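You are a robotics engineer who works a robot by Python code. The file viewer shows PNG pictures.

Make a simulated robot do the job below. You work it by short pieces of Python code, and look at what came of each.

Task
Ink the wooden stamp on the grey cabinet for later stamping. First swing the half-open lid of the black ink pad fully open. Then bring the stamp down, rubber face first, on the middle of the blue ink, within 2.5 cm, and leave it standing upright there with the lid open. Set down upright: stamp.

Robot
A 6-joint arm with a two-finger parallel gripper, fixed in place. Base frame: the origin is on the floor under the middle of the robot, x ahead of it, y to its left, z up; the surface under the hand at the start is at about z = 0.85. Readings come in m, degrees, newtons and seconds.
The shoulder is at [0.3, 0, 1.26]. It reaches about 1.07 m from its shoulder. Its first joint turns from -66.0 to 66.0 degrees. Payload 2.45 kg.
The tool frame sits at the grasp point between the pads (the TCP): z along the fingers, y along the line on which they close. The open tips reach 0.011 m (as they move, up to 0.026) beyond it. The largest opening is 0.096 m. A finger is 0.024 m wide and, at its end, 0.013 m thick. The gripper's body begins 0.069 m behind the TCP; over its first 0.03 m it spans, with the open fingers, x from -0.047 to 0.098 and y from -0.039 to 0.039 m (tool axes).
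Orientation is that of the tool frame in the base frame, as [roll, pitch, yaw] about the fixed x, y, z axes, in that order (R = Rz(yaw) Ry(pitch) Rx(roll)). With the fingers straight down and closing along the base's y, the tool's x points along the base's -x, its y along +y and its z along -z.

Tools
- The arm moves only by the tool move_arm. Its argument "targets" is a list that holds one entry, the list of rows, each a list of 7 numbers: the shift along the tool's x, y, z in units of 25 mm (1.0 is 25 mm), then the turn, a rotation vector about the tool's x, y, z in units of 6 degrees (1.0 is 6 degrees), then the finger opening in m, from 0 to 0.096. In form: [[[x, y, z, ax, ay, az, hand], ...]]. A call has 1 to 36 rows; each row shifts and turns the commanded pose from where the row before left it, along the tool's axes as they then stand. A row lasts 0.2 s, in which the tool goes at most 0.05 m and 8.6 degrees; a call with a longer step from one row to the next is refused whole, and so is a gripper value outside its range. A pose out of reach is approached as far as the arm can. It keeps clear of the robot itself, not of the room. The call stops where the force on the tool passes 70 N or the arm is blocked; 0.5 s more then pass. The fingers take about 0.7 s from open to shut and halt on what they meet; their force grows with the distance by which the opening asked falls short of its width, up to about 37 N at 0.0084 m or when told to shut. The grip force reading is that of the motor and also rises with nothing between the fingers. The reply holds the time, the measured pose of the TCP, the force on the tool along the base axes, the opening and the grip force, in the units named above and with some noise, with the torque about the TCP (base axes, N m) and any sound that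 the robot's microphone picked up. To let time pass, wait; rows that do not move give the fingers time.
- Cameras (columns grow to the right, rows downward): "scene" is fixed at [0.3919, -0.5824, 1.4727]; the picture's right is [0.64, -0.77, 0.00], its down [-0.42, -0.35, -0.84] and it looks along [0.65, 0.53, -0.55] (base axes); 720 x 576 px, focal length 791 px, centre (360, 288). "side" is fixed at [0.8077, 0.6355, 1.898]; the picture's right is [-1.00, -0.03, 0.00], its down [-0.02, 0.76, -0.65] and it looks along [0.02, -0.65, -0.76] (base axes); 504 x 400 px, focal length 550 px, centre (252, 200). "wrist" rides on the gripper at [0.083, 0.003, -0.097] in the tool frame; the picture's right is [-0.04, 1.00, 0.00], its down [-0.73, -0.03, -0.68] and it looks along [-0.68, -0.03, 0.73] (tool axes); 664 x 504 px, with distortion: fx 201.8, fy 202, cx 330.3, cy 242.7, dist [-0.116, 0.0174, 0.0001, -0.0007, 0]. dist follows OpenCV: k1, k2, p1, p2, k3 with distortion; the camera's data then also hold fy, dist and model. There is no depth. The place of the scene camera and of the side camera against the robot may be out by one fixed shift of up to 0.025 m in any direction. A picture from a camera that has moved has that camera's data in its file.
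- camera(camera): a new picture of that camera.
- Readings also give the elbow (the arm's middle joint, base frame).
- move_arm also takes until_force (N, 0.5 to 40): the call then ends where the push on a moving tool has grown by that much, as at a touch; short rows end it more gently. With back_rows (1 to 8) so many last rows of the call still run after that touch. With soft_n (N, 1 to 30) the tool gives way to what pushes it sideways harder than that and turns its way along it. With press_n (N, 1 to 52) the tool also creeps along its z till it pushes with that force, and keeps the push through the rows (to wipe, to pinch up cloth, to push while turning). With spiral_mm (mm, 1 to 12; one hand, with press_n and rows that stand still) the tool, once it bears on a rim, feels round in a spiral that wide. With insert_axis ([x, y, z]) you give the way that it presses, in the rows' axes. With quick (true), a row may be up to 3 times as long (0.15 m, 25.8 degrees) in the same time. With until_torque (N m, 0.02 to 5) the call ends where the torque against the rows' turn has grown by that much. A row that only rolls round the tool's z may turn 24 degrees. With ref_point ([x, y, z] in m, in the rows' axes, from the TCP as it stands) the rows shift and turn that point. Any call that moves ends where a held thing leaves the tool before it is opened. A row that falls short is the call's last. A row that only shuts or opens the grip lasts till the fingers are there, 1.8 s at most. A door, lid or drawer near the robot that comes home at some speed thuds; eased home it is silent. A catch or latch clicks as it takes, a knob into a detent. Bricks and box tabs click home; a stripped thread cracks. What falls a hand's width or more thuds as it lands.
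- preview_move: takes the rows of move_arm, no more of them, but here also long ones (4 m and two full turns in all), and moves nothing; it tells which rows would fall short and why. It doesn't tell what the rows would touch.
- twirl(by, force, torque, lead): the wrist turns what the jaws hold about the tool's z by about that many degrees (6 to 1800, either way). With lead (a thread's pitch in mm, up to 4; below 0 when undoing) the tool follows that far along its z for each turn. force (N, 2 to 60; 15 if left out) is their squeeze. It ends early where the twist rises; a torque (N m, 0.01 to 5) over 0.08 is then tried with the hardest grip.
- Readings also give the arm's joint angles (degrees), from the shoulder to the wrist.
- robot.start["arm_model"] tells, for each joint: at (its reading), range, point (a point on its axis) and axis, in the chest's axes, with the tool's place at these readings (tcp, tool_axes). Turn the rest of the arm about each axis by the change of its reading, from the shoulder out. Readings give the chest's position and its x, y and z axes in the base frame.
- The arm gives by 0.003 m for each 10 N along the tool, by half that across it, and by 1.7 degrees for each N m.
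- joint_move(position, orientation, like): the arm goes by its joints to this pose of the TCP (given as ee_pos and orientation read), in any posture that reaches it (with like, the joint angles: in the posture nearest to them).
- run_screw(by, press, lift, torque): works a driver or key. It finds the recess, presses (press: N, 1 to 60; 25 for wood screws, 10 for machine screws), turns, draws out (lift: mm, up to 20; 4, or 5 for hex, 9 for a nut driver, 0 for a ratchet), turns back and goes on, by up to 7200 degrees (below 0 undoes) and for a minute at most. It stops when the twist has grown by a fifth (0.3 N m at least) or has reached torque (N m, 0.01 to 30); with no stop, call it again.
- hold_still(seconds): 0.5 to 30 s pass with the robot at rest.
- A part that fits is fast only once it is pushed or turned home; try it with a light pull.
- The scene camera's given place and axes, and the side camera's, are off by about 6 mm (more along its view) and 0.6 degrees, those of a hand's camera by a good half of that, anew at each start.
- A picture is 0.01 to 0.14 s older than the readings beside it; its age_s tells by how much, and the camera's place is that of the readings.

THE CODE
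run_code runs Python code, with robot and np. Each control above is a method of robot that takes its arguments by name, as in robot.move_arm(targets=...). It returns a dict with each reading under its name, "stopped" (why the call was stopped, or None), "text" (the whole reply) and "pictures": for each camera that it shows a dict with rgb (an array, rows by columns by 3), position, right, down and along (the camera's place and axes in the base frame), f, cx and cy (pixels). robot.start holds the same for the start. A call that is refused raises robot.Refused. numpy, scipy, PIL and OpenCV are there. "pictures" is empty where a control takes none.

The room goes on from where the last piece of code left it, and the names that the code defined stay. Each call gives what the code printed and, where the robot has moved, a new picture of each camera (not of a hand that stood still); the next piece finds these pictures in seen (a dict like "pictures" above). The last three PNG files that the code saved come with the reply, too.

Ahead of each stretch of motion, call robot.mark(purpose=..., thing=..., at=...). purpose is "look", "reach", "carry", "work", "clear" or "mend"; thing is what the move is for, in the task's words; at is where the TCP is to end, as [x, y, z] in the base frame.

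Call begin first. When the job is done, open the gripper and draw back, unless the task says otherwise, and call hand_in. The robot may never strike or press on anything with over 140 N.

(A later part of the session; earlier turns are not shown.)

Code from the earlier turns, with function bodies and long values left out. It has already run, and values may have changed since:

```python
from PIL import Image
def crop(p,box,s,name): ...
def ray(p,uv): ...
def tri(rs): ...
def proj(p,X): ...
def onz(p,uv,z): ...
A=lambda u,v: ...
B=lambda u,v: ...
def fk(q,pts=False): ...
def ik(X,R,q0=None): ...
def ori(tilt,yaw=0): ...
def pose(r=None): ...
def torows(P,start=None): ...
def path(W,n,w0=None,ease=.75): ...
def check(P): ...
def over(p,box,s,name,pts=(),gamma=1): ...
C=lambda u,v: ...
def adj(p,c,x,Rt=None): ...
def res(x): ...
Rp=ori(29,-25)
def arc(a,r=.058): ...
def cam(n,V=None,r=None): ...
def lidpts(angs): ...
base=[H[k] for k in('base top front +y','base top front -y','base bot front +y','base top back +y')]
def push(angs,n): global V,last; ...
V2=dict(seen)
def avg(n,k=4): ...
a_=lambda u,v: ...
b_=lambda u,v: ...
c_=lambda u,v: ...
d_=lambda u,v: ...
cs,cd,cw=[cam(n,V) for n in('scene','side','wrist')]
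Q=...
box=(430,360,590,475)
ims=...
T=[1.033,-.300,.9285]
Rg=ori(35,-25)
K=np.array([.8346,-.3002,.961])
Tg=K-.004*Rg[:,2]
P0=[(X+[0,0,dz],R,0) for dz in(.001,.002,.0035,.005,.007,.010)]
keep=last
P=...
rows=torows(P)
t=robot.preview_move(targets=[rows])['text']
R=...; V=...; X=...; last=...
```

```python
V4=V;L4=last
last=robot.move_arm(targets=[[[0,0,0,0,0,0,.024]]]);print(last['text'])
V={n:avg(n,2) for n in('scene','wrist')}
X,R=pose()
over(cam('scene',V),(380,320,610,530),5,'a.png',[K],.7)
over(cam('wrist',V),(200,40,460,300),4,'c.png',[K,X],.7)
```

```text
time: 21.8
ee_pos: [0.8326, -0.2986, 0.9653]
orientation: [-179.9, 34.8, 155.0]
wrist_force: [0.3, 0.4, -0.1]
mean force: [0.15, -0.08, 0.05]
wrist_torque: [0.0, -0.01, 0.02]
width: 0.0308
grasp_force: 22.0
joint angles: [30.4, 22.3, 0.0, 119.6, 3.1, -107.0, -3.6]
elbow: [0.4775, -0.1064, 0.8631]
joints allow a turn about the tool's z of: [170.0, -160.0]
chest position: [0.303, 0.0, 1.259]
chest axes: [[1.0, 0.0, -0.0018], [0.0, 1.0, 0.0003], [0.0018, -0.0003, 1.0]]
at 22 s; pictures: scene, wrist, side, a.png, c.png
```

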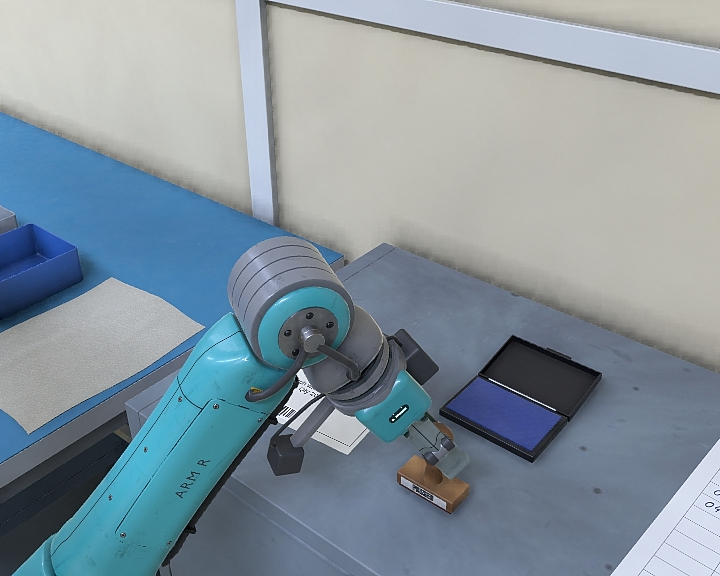

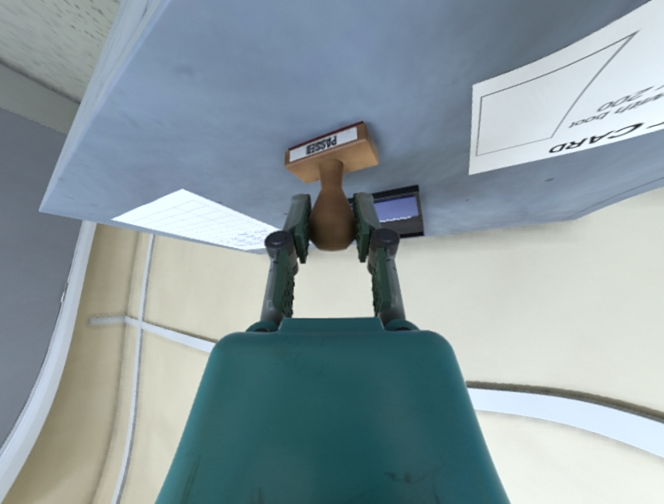

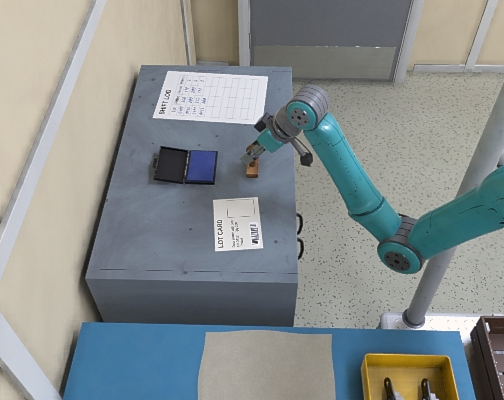

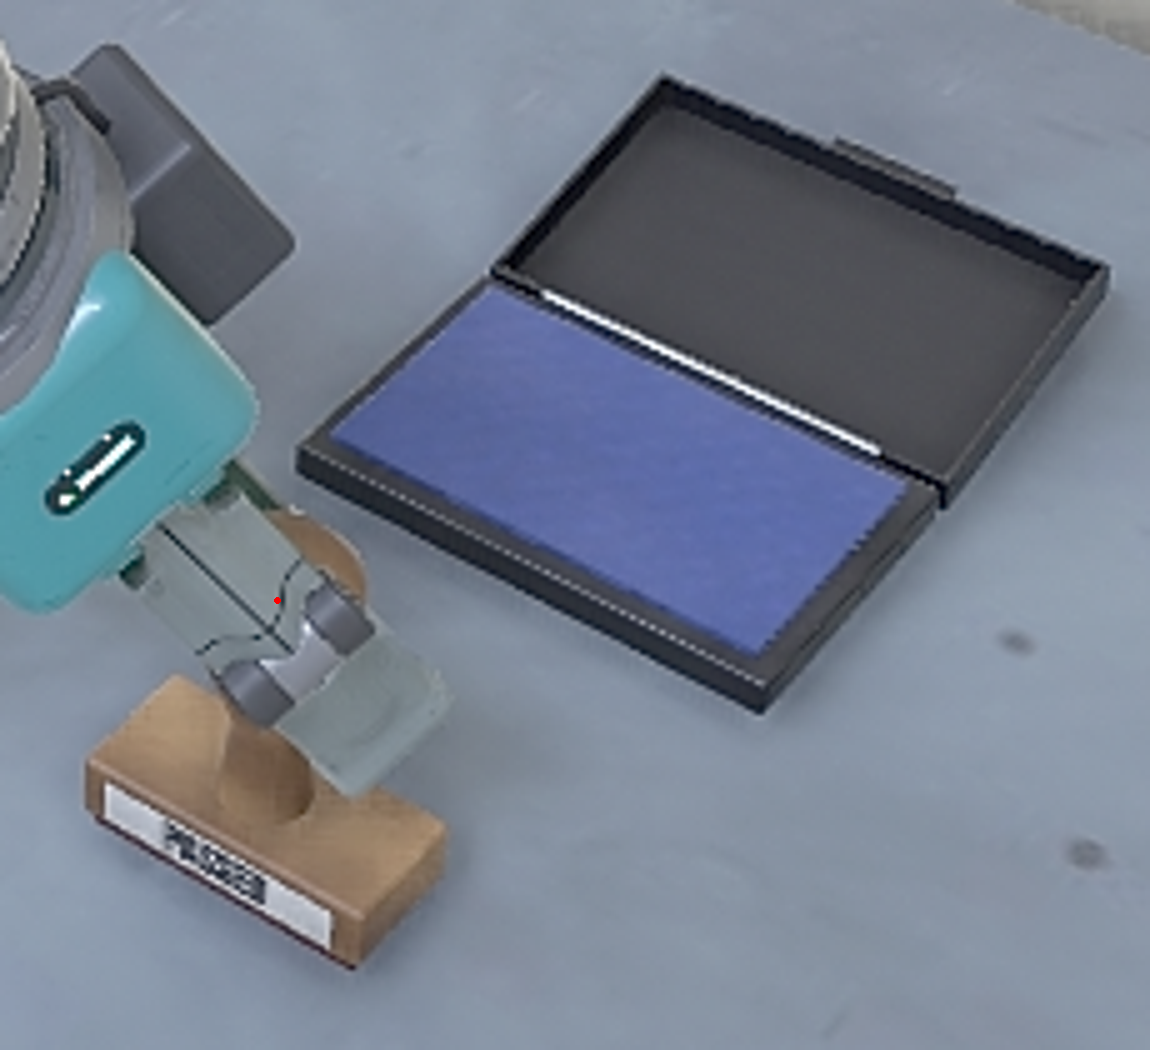

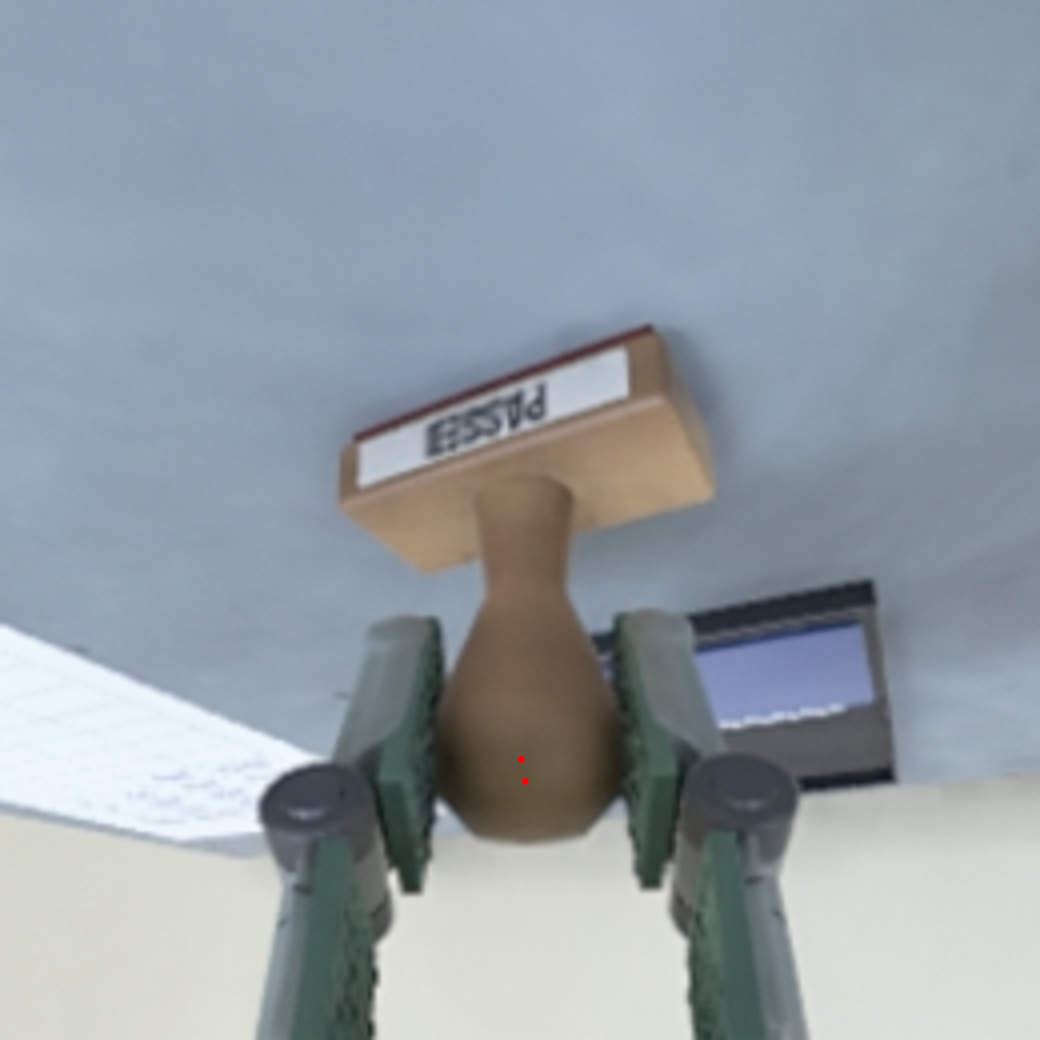

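```python
L5=last;Xg,Rh=pose();D=np.array([.1255,.0002,0])
P=path([(Xg+[.004,0,.025],Rh,.024),(Xg+[.06,0,.045],Rh,.024),(Xg+D+[-.006,0,.038],Rh,.024),(Xg+D+[0,0,.021],Rh,.024)],12,w0=.024)
rows=torows(P);t=robot.preview_move(targets=[rows])['text'];print(t)
if 'would fall short' not in t:
    robot.mark(purpose='carry',thing='wooden stamp',at=[float(v) for v in Xg+D+[0,0,.0095]])
    last=robot.move_arm(targets=[rows]);print(last['text'])
    V={n:avg(n,2) for n in('scene','side','wrist')}
    I=np.array([.9605,-.2996,.9072])
    over(cam('scene',V),(410,300,620,490),5,'a.png',[I],.7)
    over(cam('side',V),(145,110,255,200),9,'b.png',[I],.7)
    over(cam('wrist',V),(200,40,460,300),4,'c.png',[I],.7)
```

```text
every row is in reach
time: 24.5
ee_pos: [0.9602, -0.2982, 0.9858]
orientation: [180.0, 35.1, 154.9]
wrist_force: [0.8, 0.5, -0.4]
wrist_torque: [0.01, -0.02, 0.0]
width: 0.0308
grasp_force: 21.4
joint angles: [24.2, 34.8, 0.0, 100.6, -0.5, -100.2, 0.6]
elbow: [0.5622, -0.1168, 0.9221]
joints allow a turn about the tool's z of: [170.0, -170.0]
chest position: [0.3032, 0.0, 1.2589]
chest axes: [[1.0, 0.0, -0.0019], [0.0, 1.0, 0.0003], [0.0019, -0.0003, 1.0]]
at 25 s; pictures: scene, wrist, side, a.png, b.png, c.png
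```

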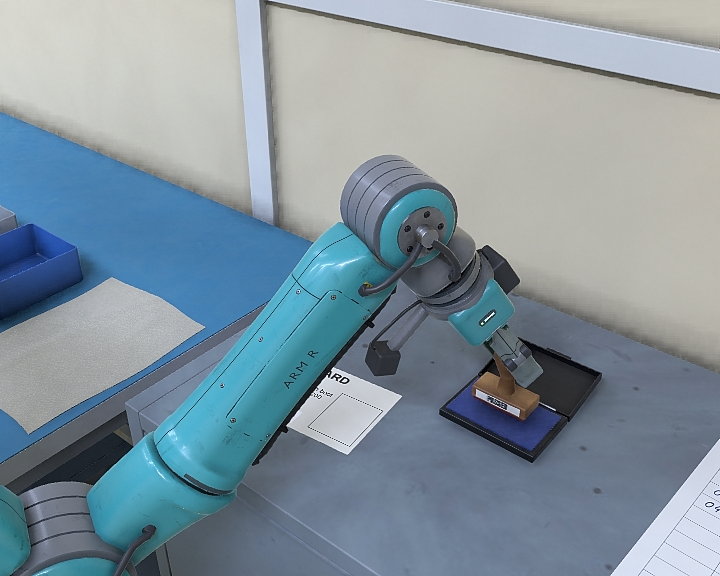

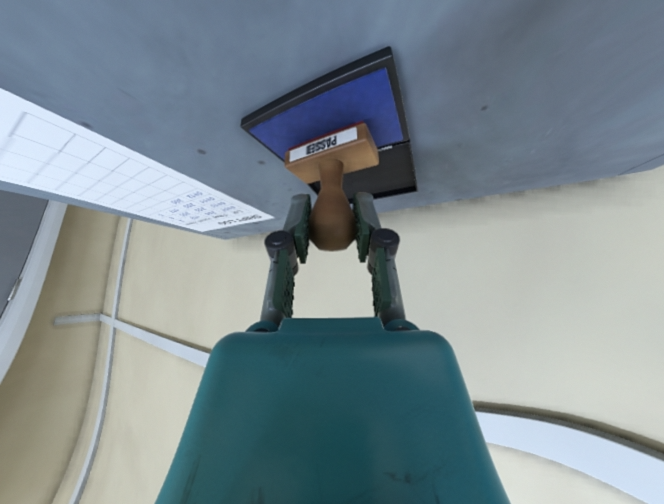

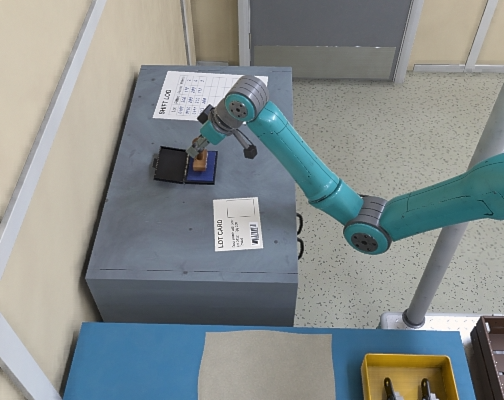

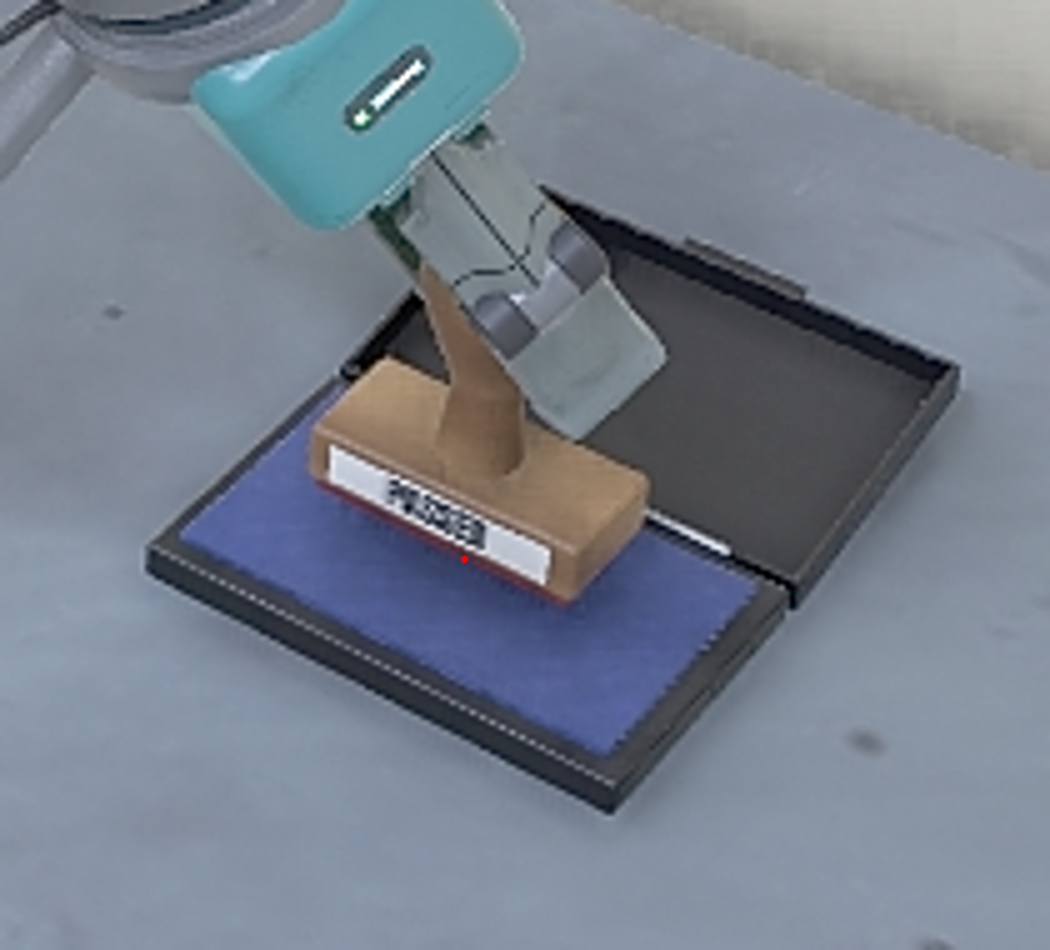

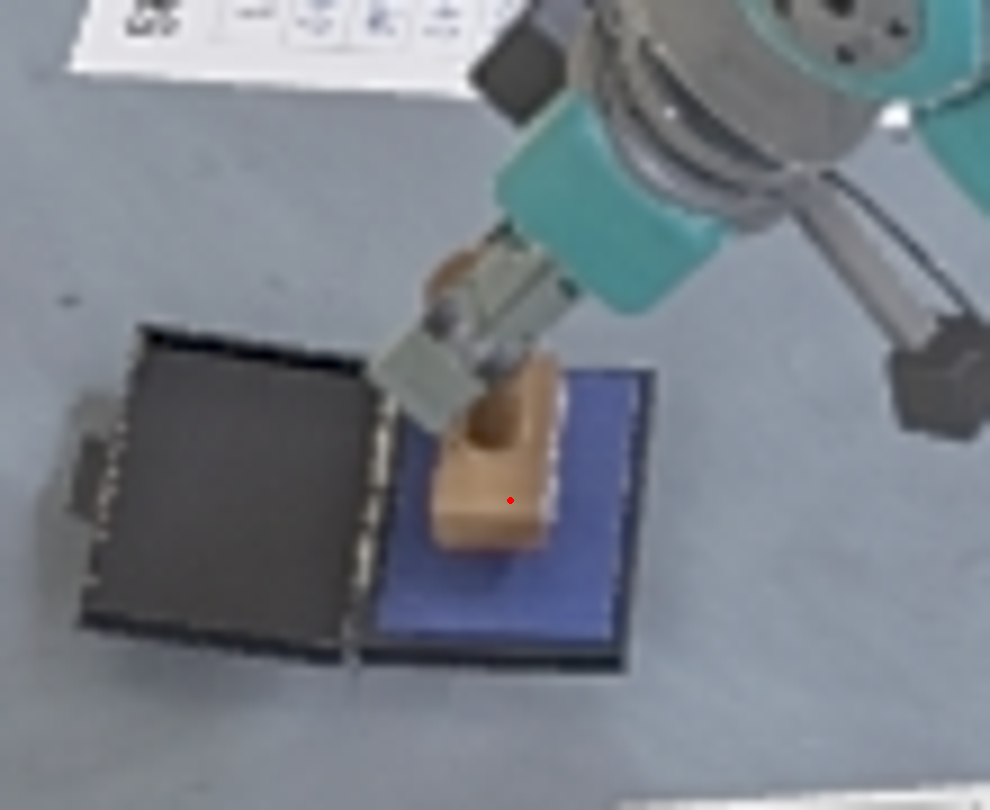

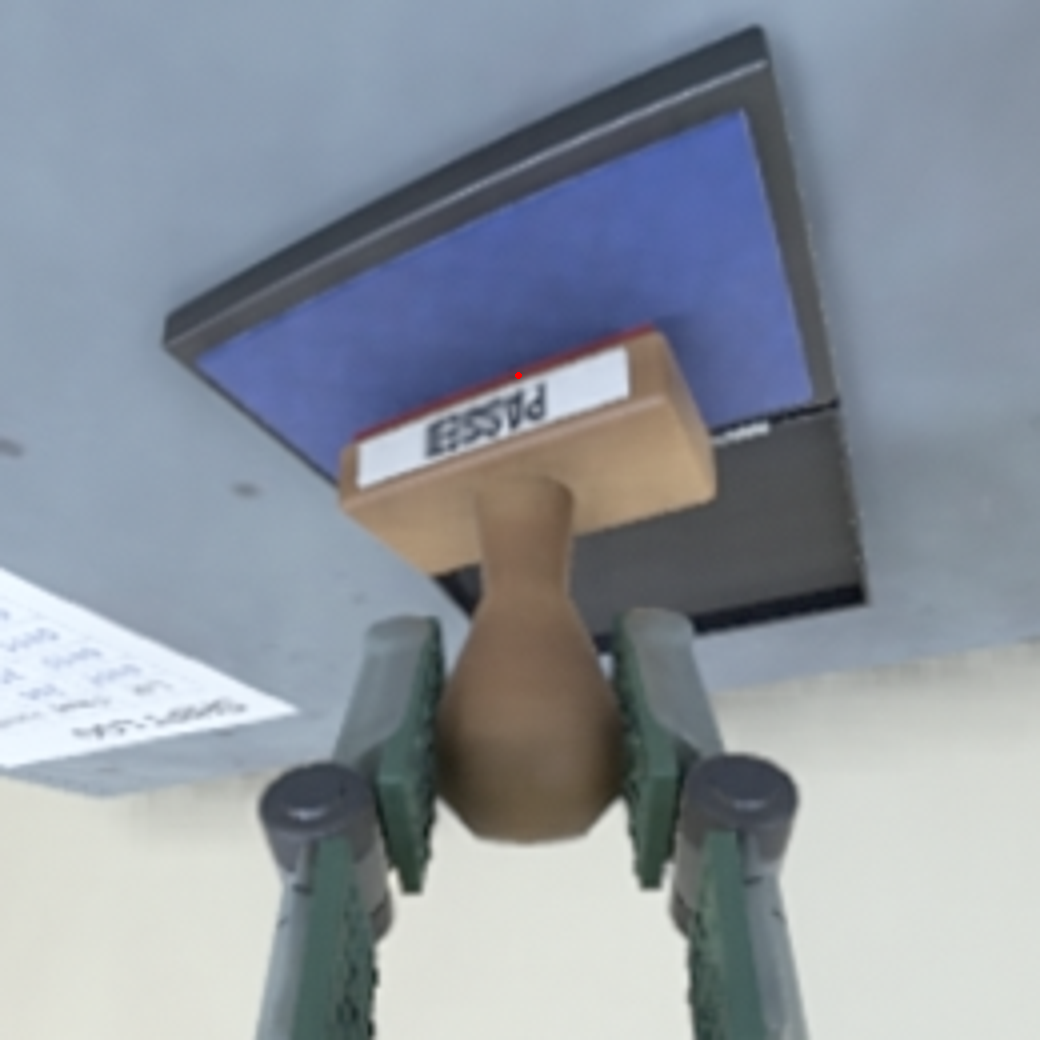

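```python
X,R=pose()
P=[(X+[-min(.002,d*.3),0,-d],R,.024) for d in(.003,.006,.008,.0095,.011,.0122,.0134,.0146,.0158,.017)]
last=robot.move_arm(targets=[torows(P)],until_force=5);print(last['text'])
V={n:avg(n,2) for n in('scene','wrist')}
over(cam('scene',V),(410,300,620,490),5,'a.png',[I],.7)
over(cam('wrist',V),(200,40,460,300),4,'c.png',[I],.7)
```

```text
time: 26.7
ee_pos: [0.9569, -0.2982, 0.9771]
orientation: [179.9, 35.1, 154.9]
wrist_force: [0.8, 0.2, 0.3]
wrist_torque: [0.02, -0.04, 0.02]
width: 0.0308
grasp_force: 21.2
joint angles: [24.4, 33.6, 0.0, 101.0, -0.3, -99.3, 0.5]
elbow: [0.5553, -0.1164, 0.914]
joints allow a turn about the tool's z of: [170.0, -170.0]
chest position: [0.3031, 0.0, 1.259]
chest axes: [[1.0, 0.0, -0.0019], [0.0, 1.0, 0.0003], [0.0019, -0.0003, 1.0]]
stopped in row 8: the force on the tool changed by as much as was asked; the commanded pose now lies on the row's line, as far along as the tool got
at 27 s; pictures: scene, wrist, side, a.png, c.png
```

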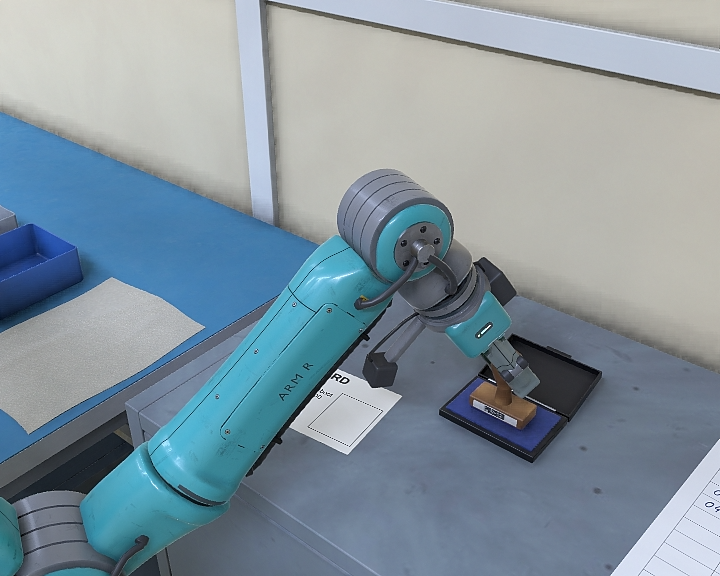

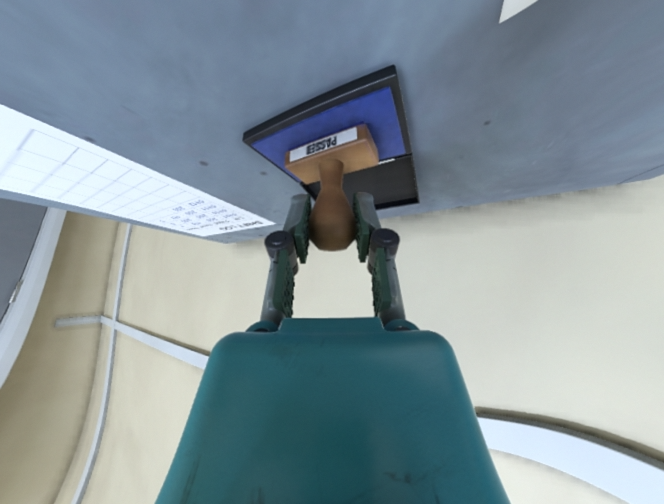

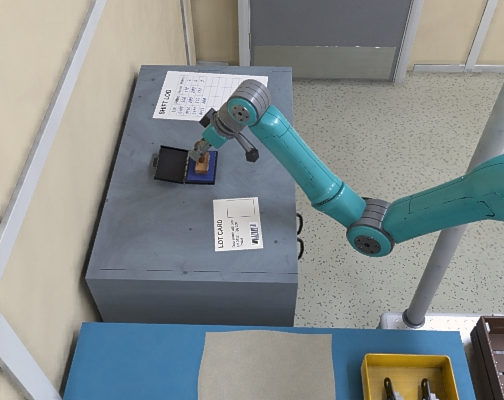

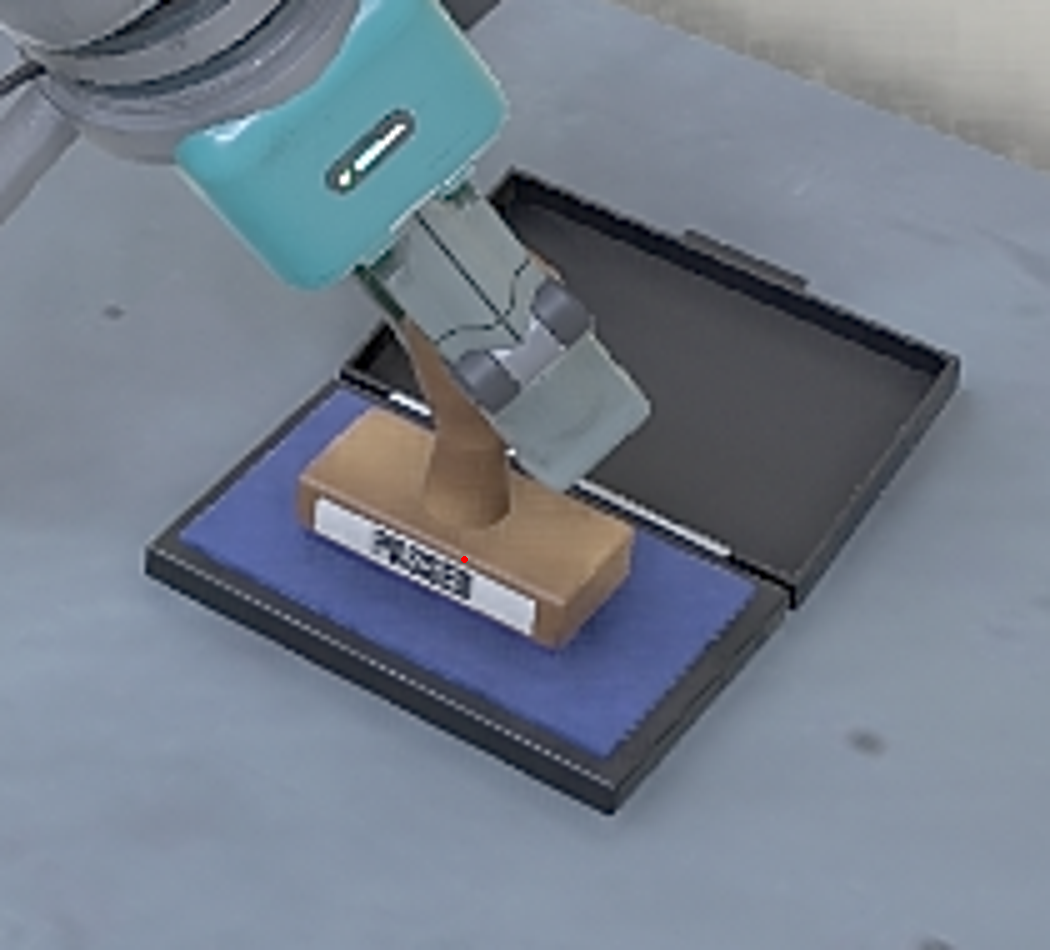

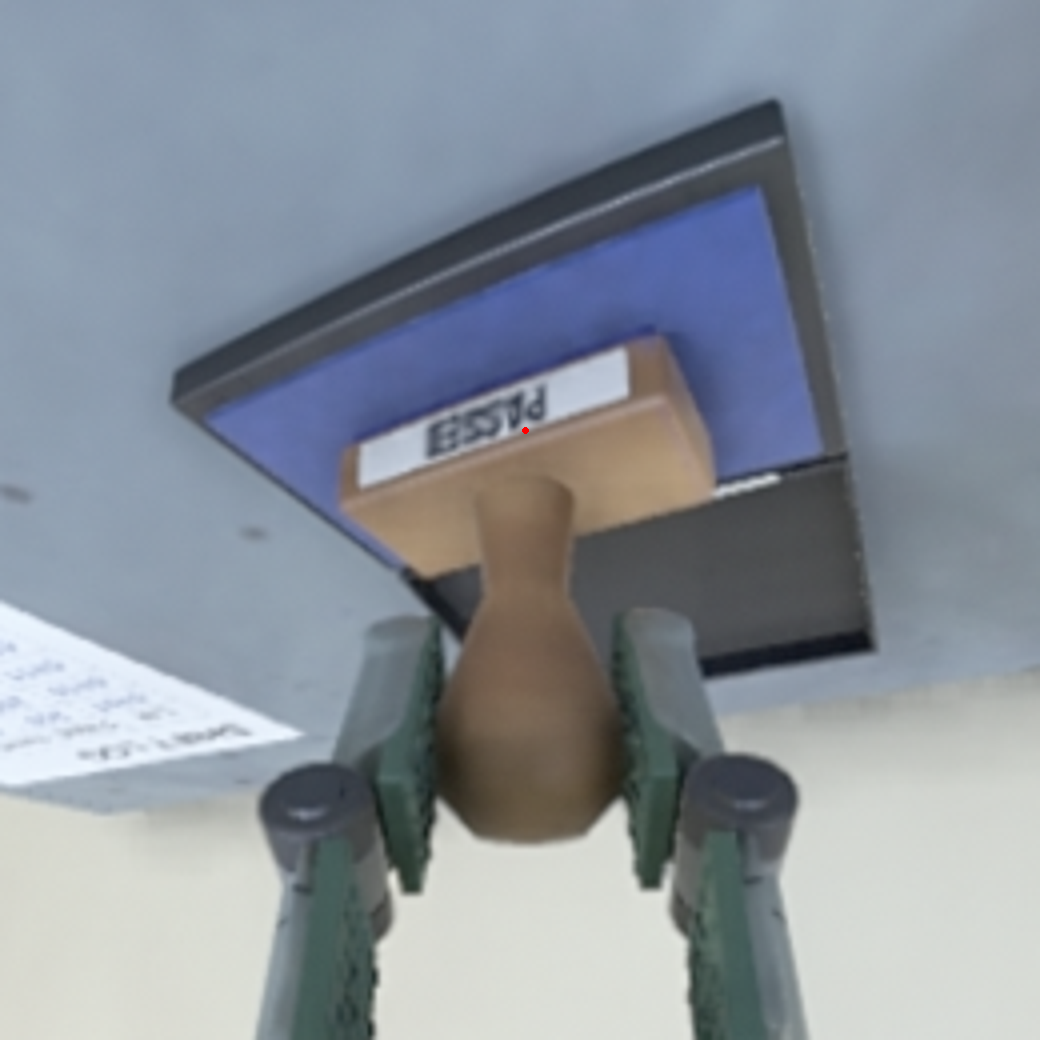

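```python
X,R=pose();T=X+[-.045,.021,.085]
P=[(X,R,.066)]+path([(X+[-.014,.0065,.035],R,.066),(T,ori(38,-25),.066)],8,w0=.066)
rows=torows(P);t=robot.preview_move(targets=[rows])['text'];print(t)
if 'would fall short' not in t:
    rows[0][:6]=[0]*6
    robot.mark(purpose='clear',thing='wooden stamp',at=[float(v) for v in T])
    last=robot.move_arm(targets=[rows]);print(last['text'])
    V={n:avg(n,2) for n in('scene','side')}
    over(cam('scene',V),(410,300,620,490),5,'a.png',base+[I,I+[0,0,.064]]+lidpts([170]),.7)
    over(cam('side',V),(145,110,255,200),9,'b.png',base+[I,I+[0,0,.064]],.7)
```

```text
every row is in reach
time: 29.5
ee_pos: [0.9124, -0.2772, 1.0612]
orientation: [-179.9, 37.8, 155.0]
wrist_force: [-0.2, -0.3, 0.0]
wrist_torque: [0.0, 0.01, 0.01]
width: 0.0664
grasp_force: 0.1
joint angles: [24.3, 35.7, 0.0, 112.9, -0.6, -110.7, 0.4]
elbow: [0.5679, -0.1193, 0.9245]
joints allow a turn about the tool's z of: [170.0, -170.0]
chest position: [0.3031, 0.0, 1.259]
chest axes: [[1.0, 0.0, -0.0019], [0.0, 1.0, 0.0003], [0.0019, -0.0003, 1.0]]
at 30 s; pictures: scene, wrist, side, a.png, b.png
```

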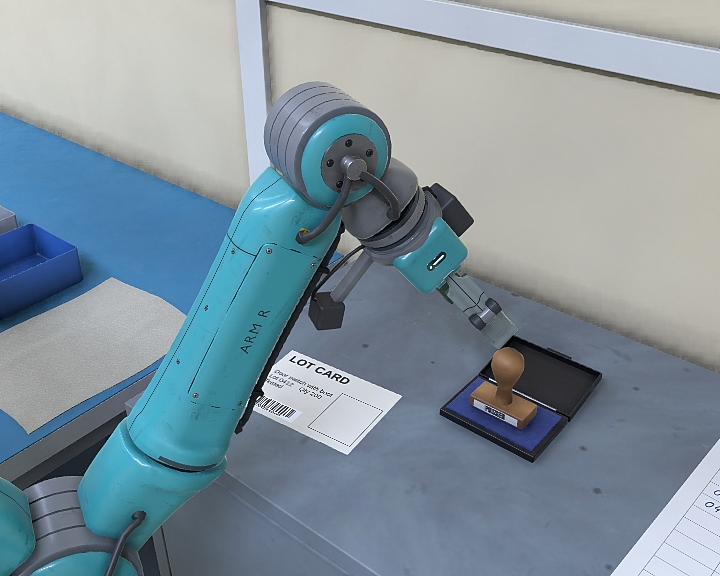

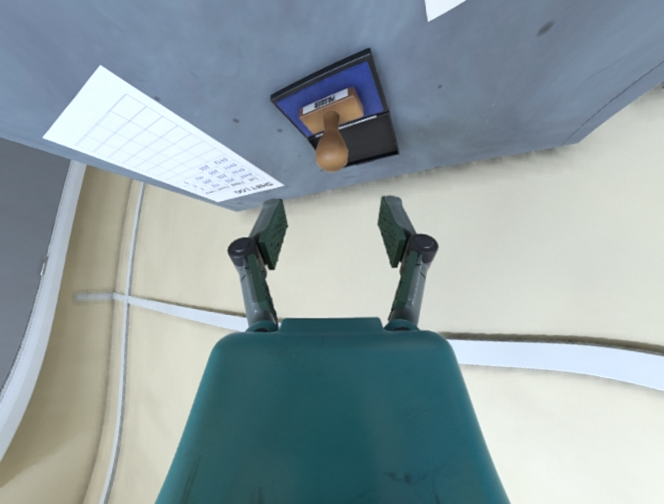

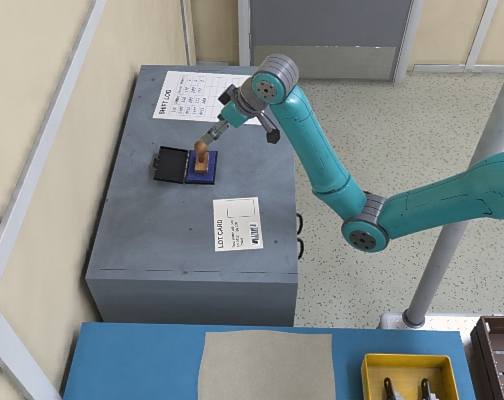

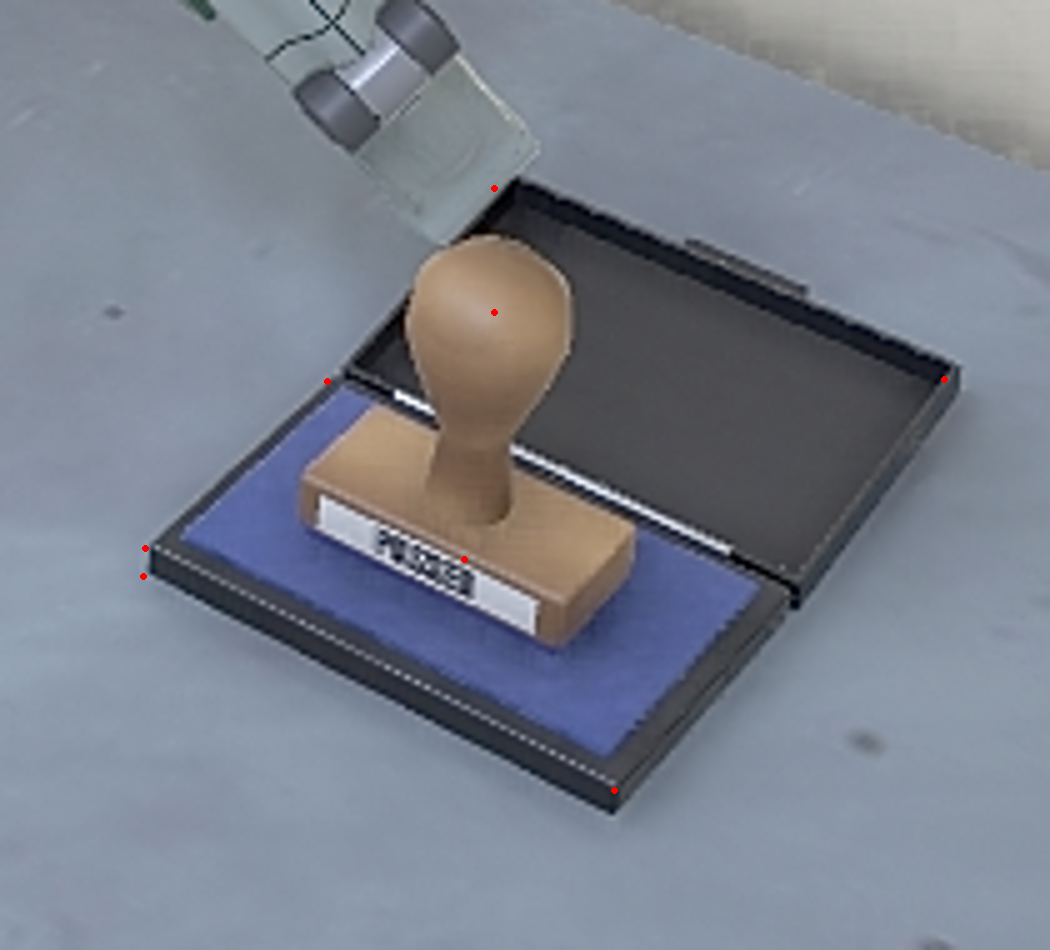

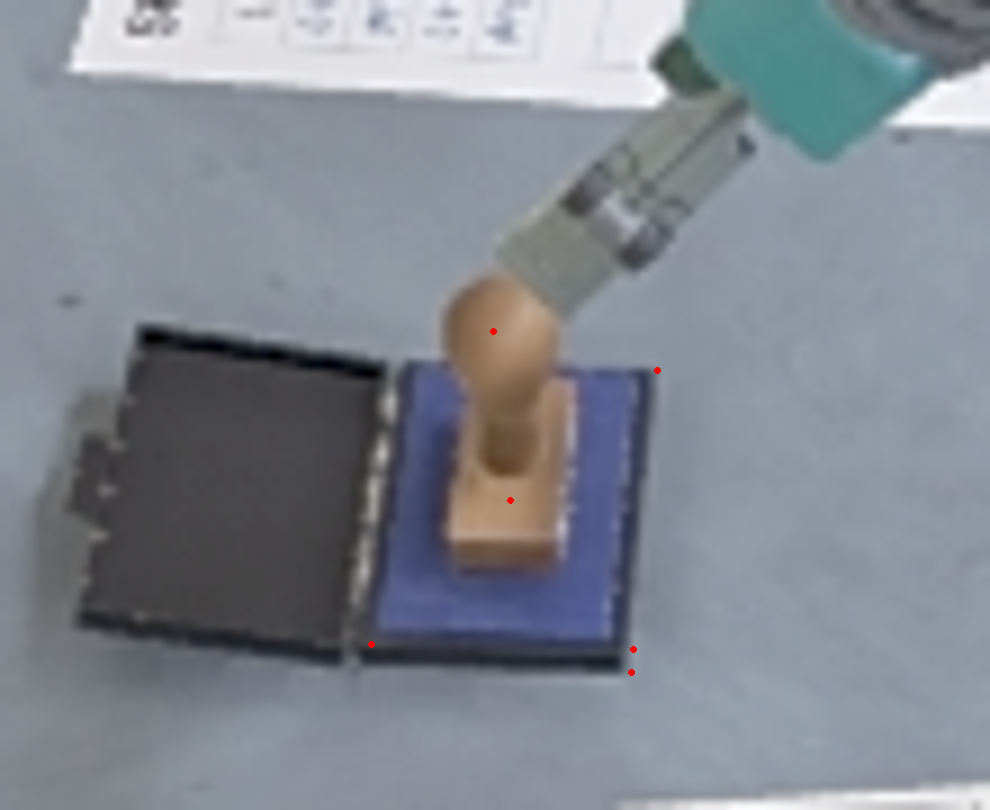

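Request:
hand_in()

```text
Handed in.
```

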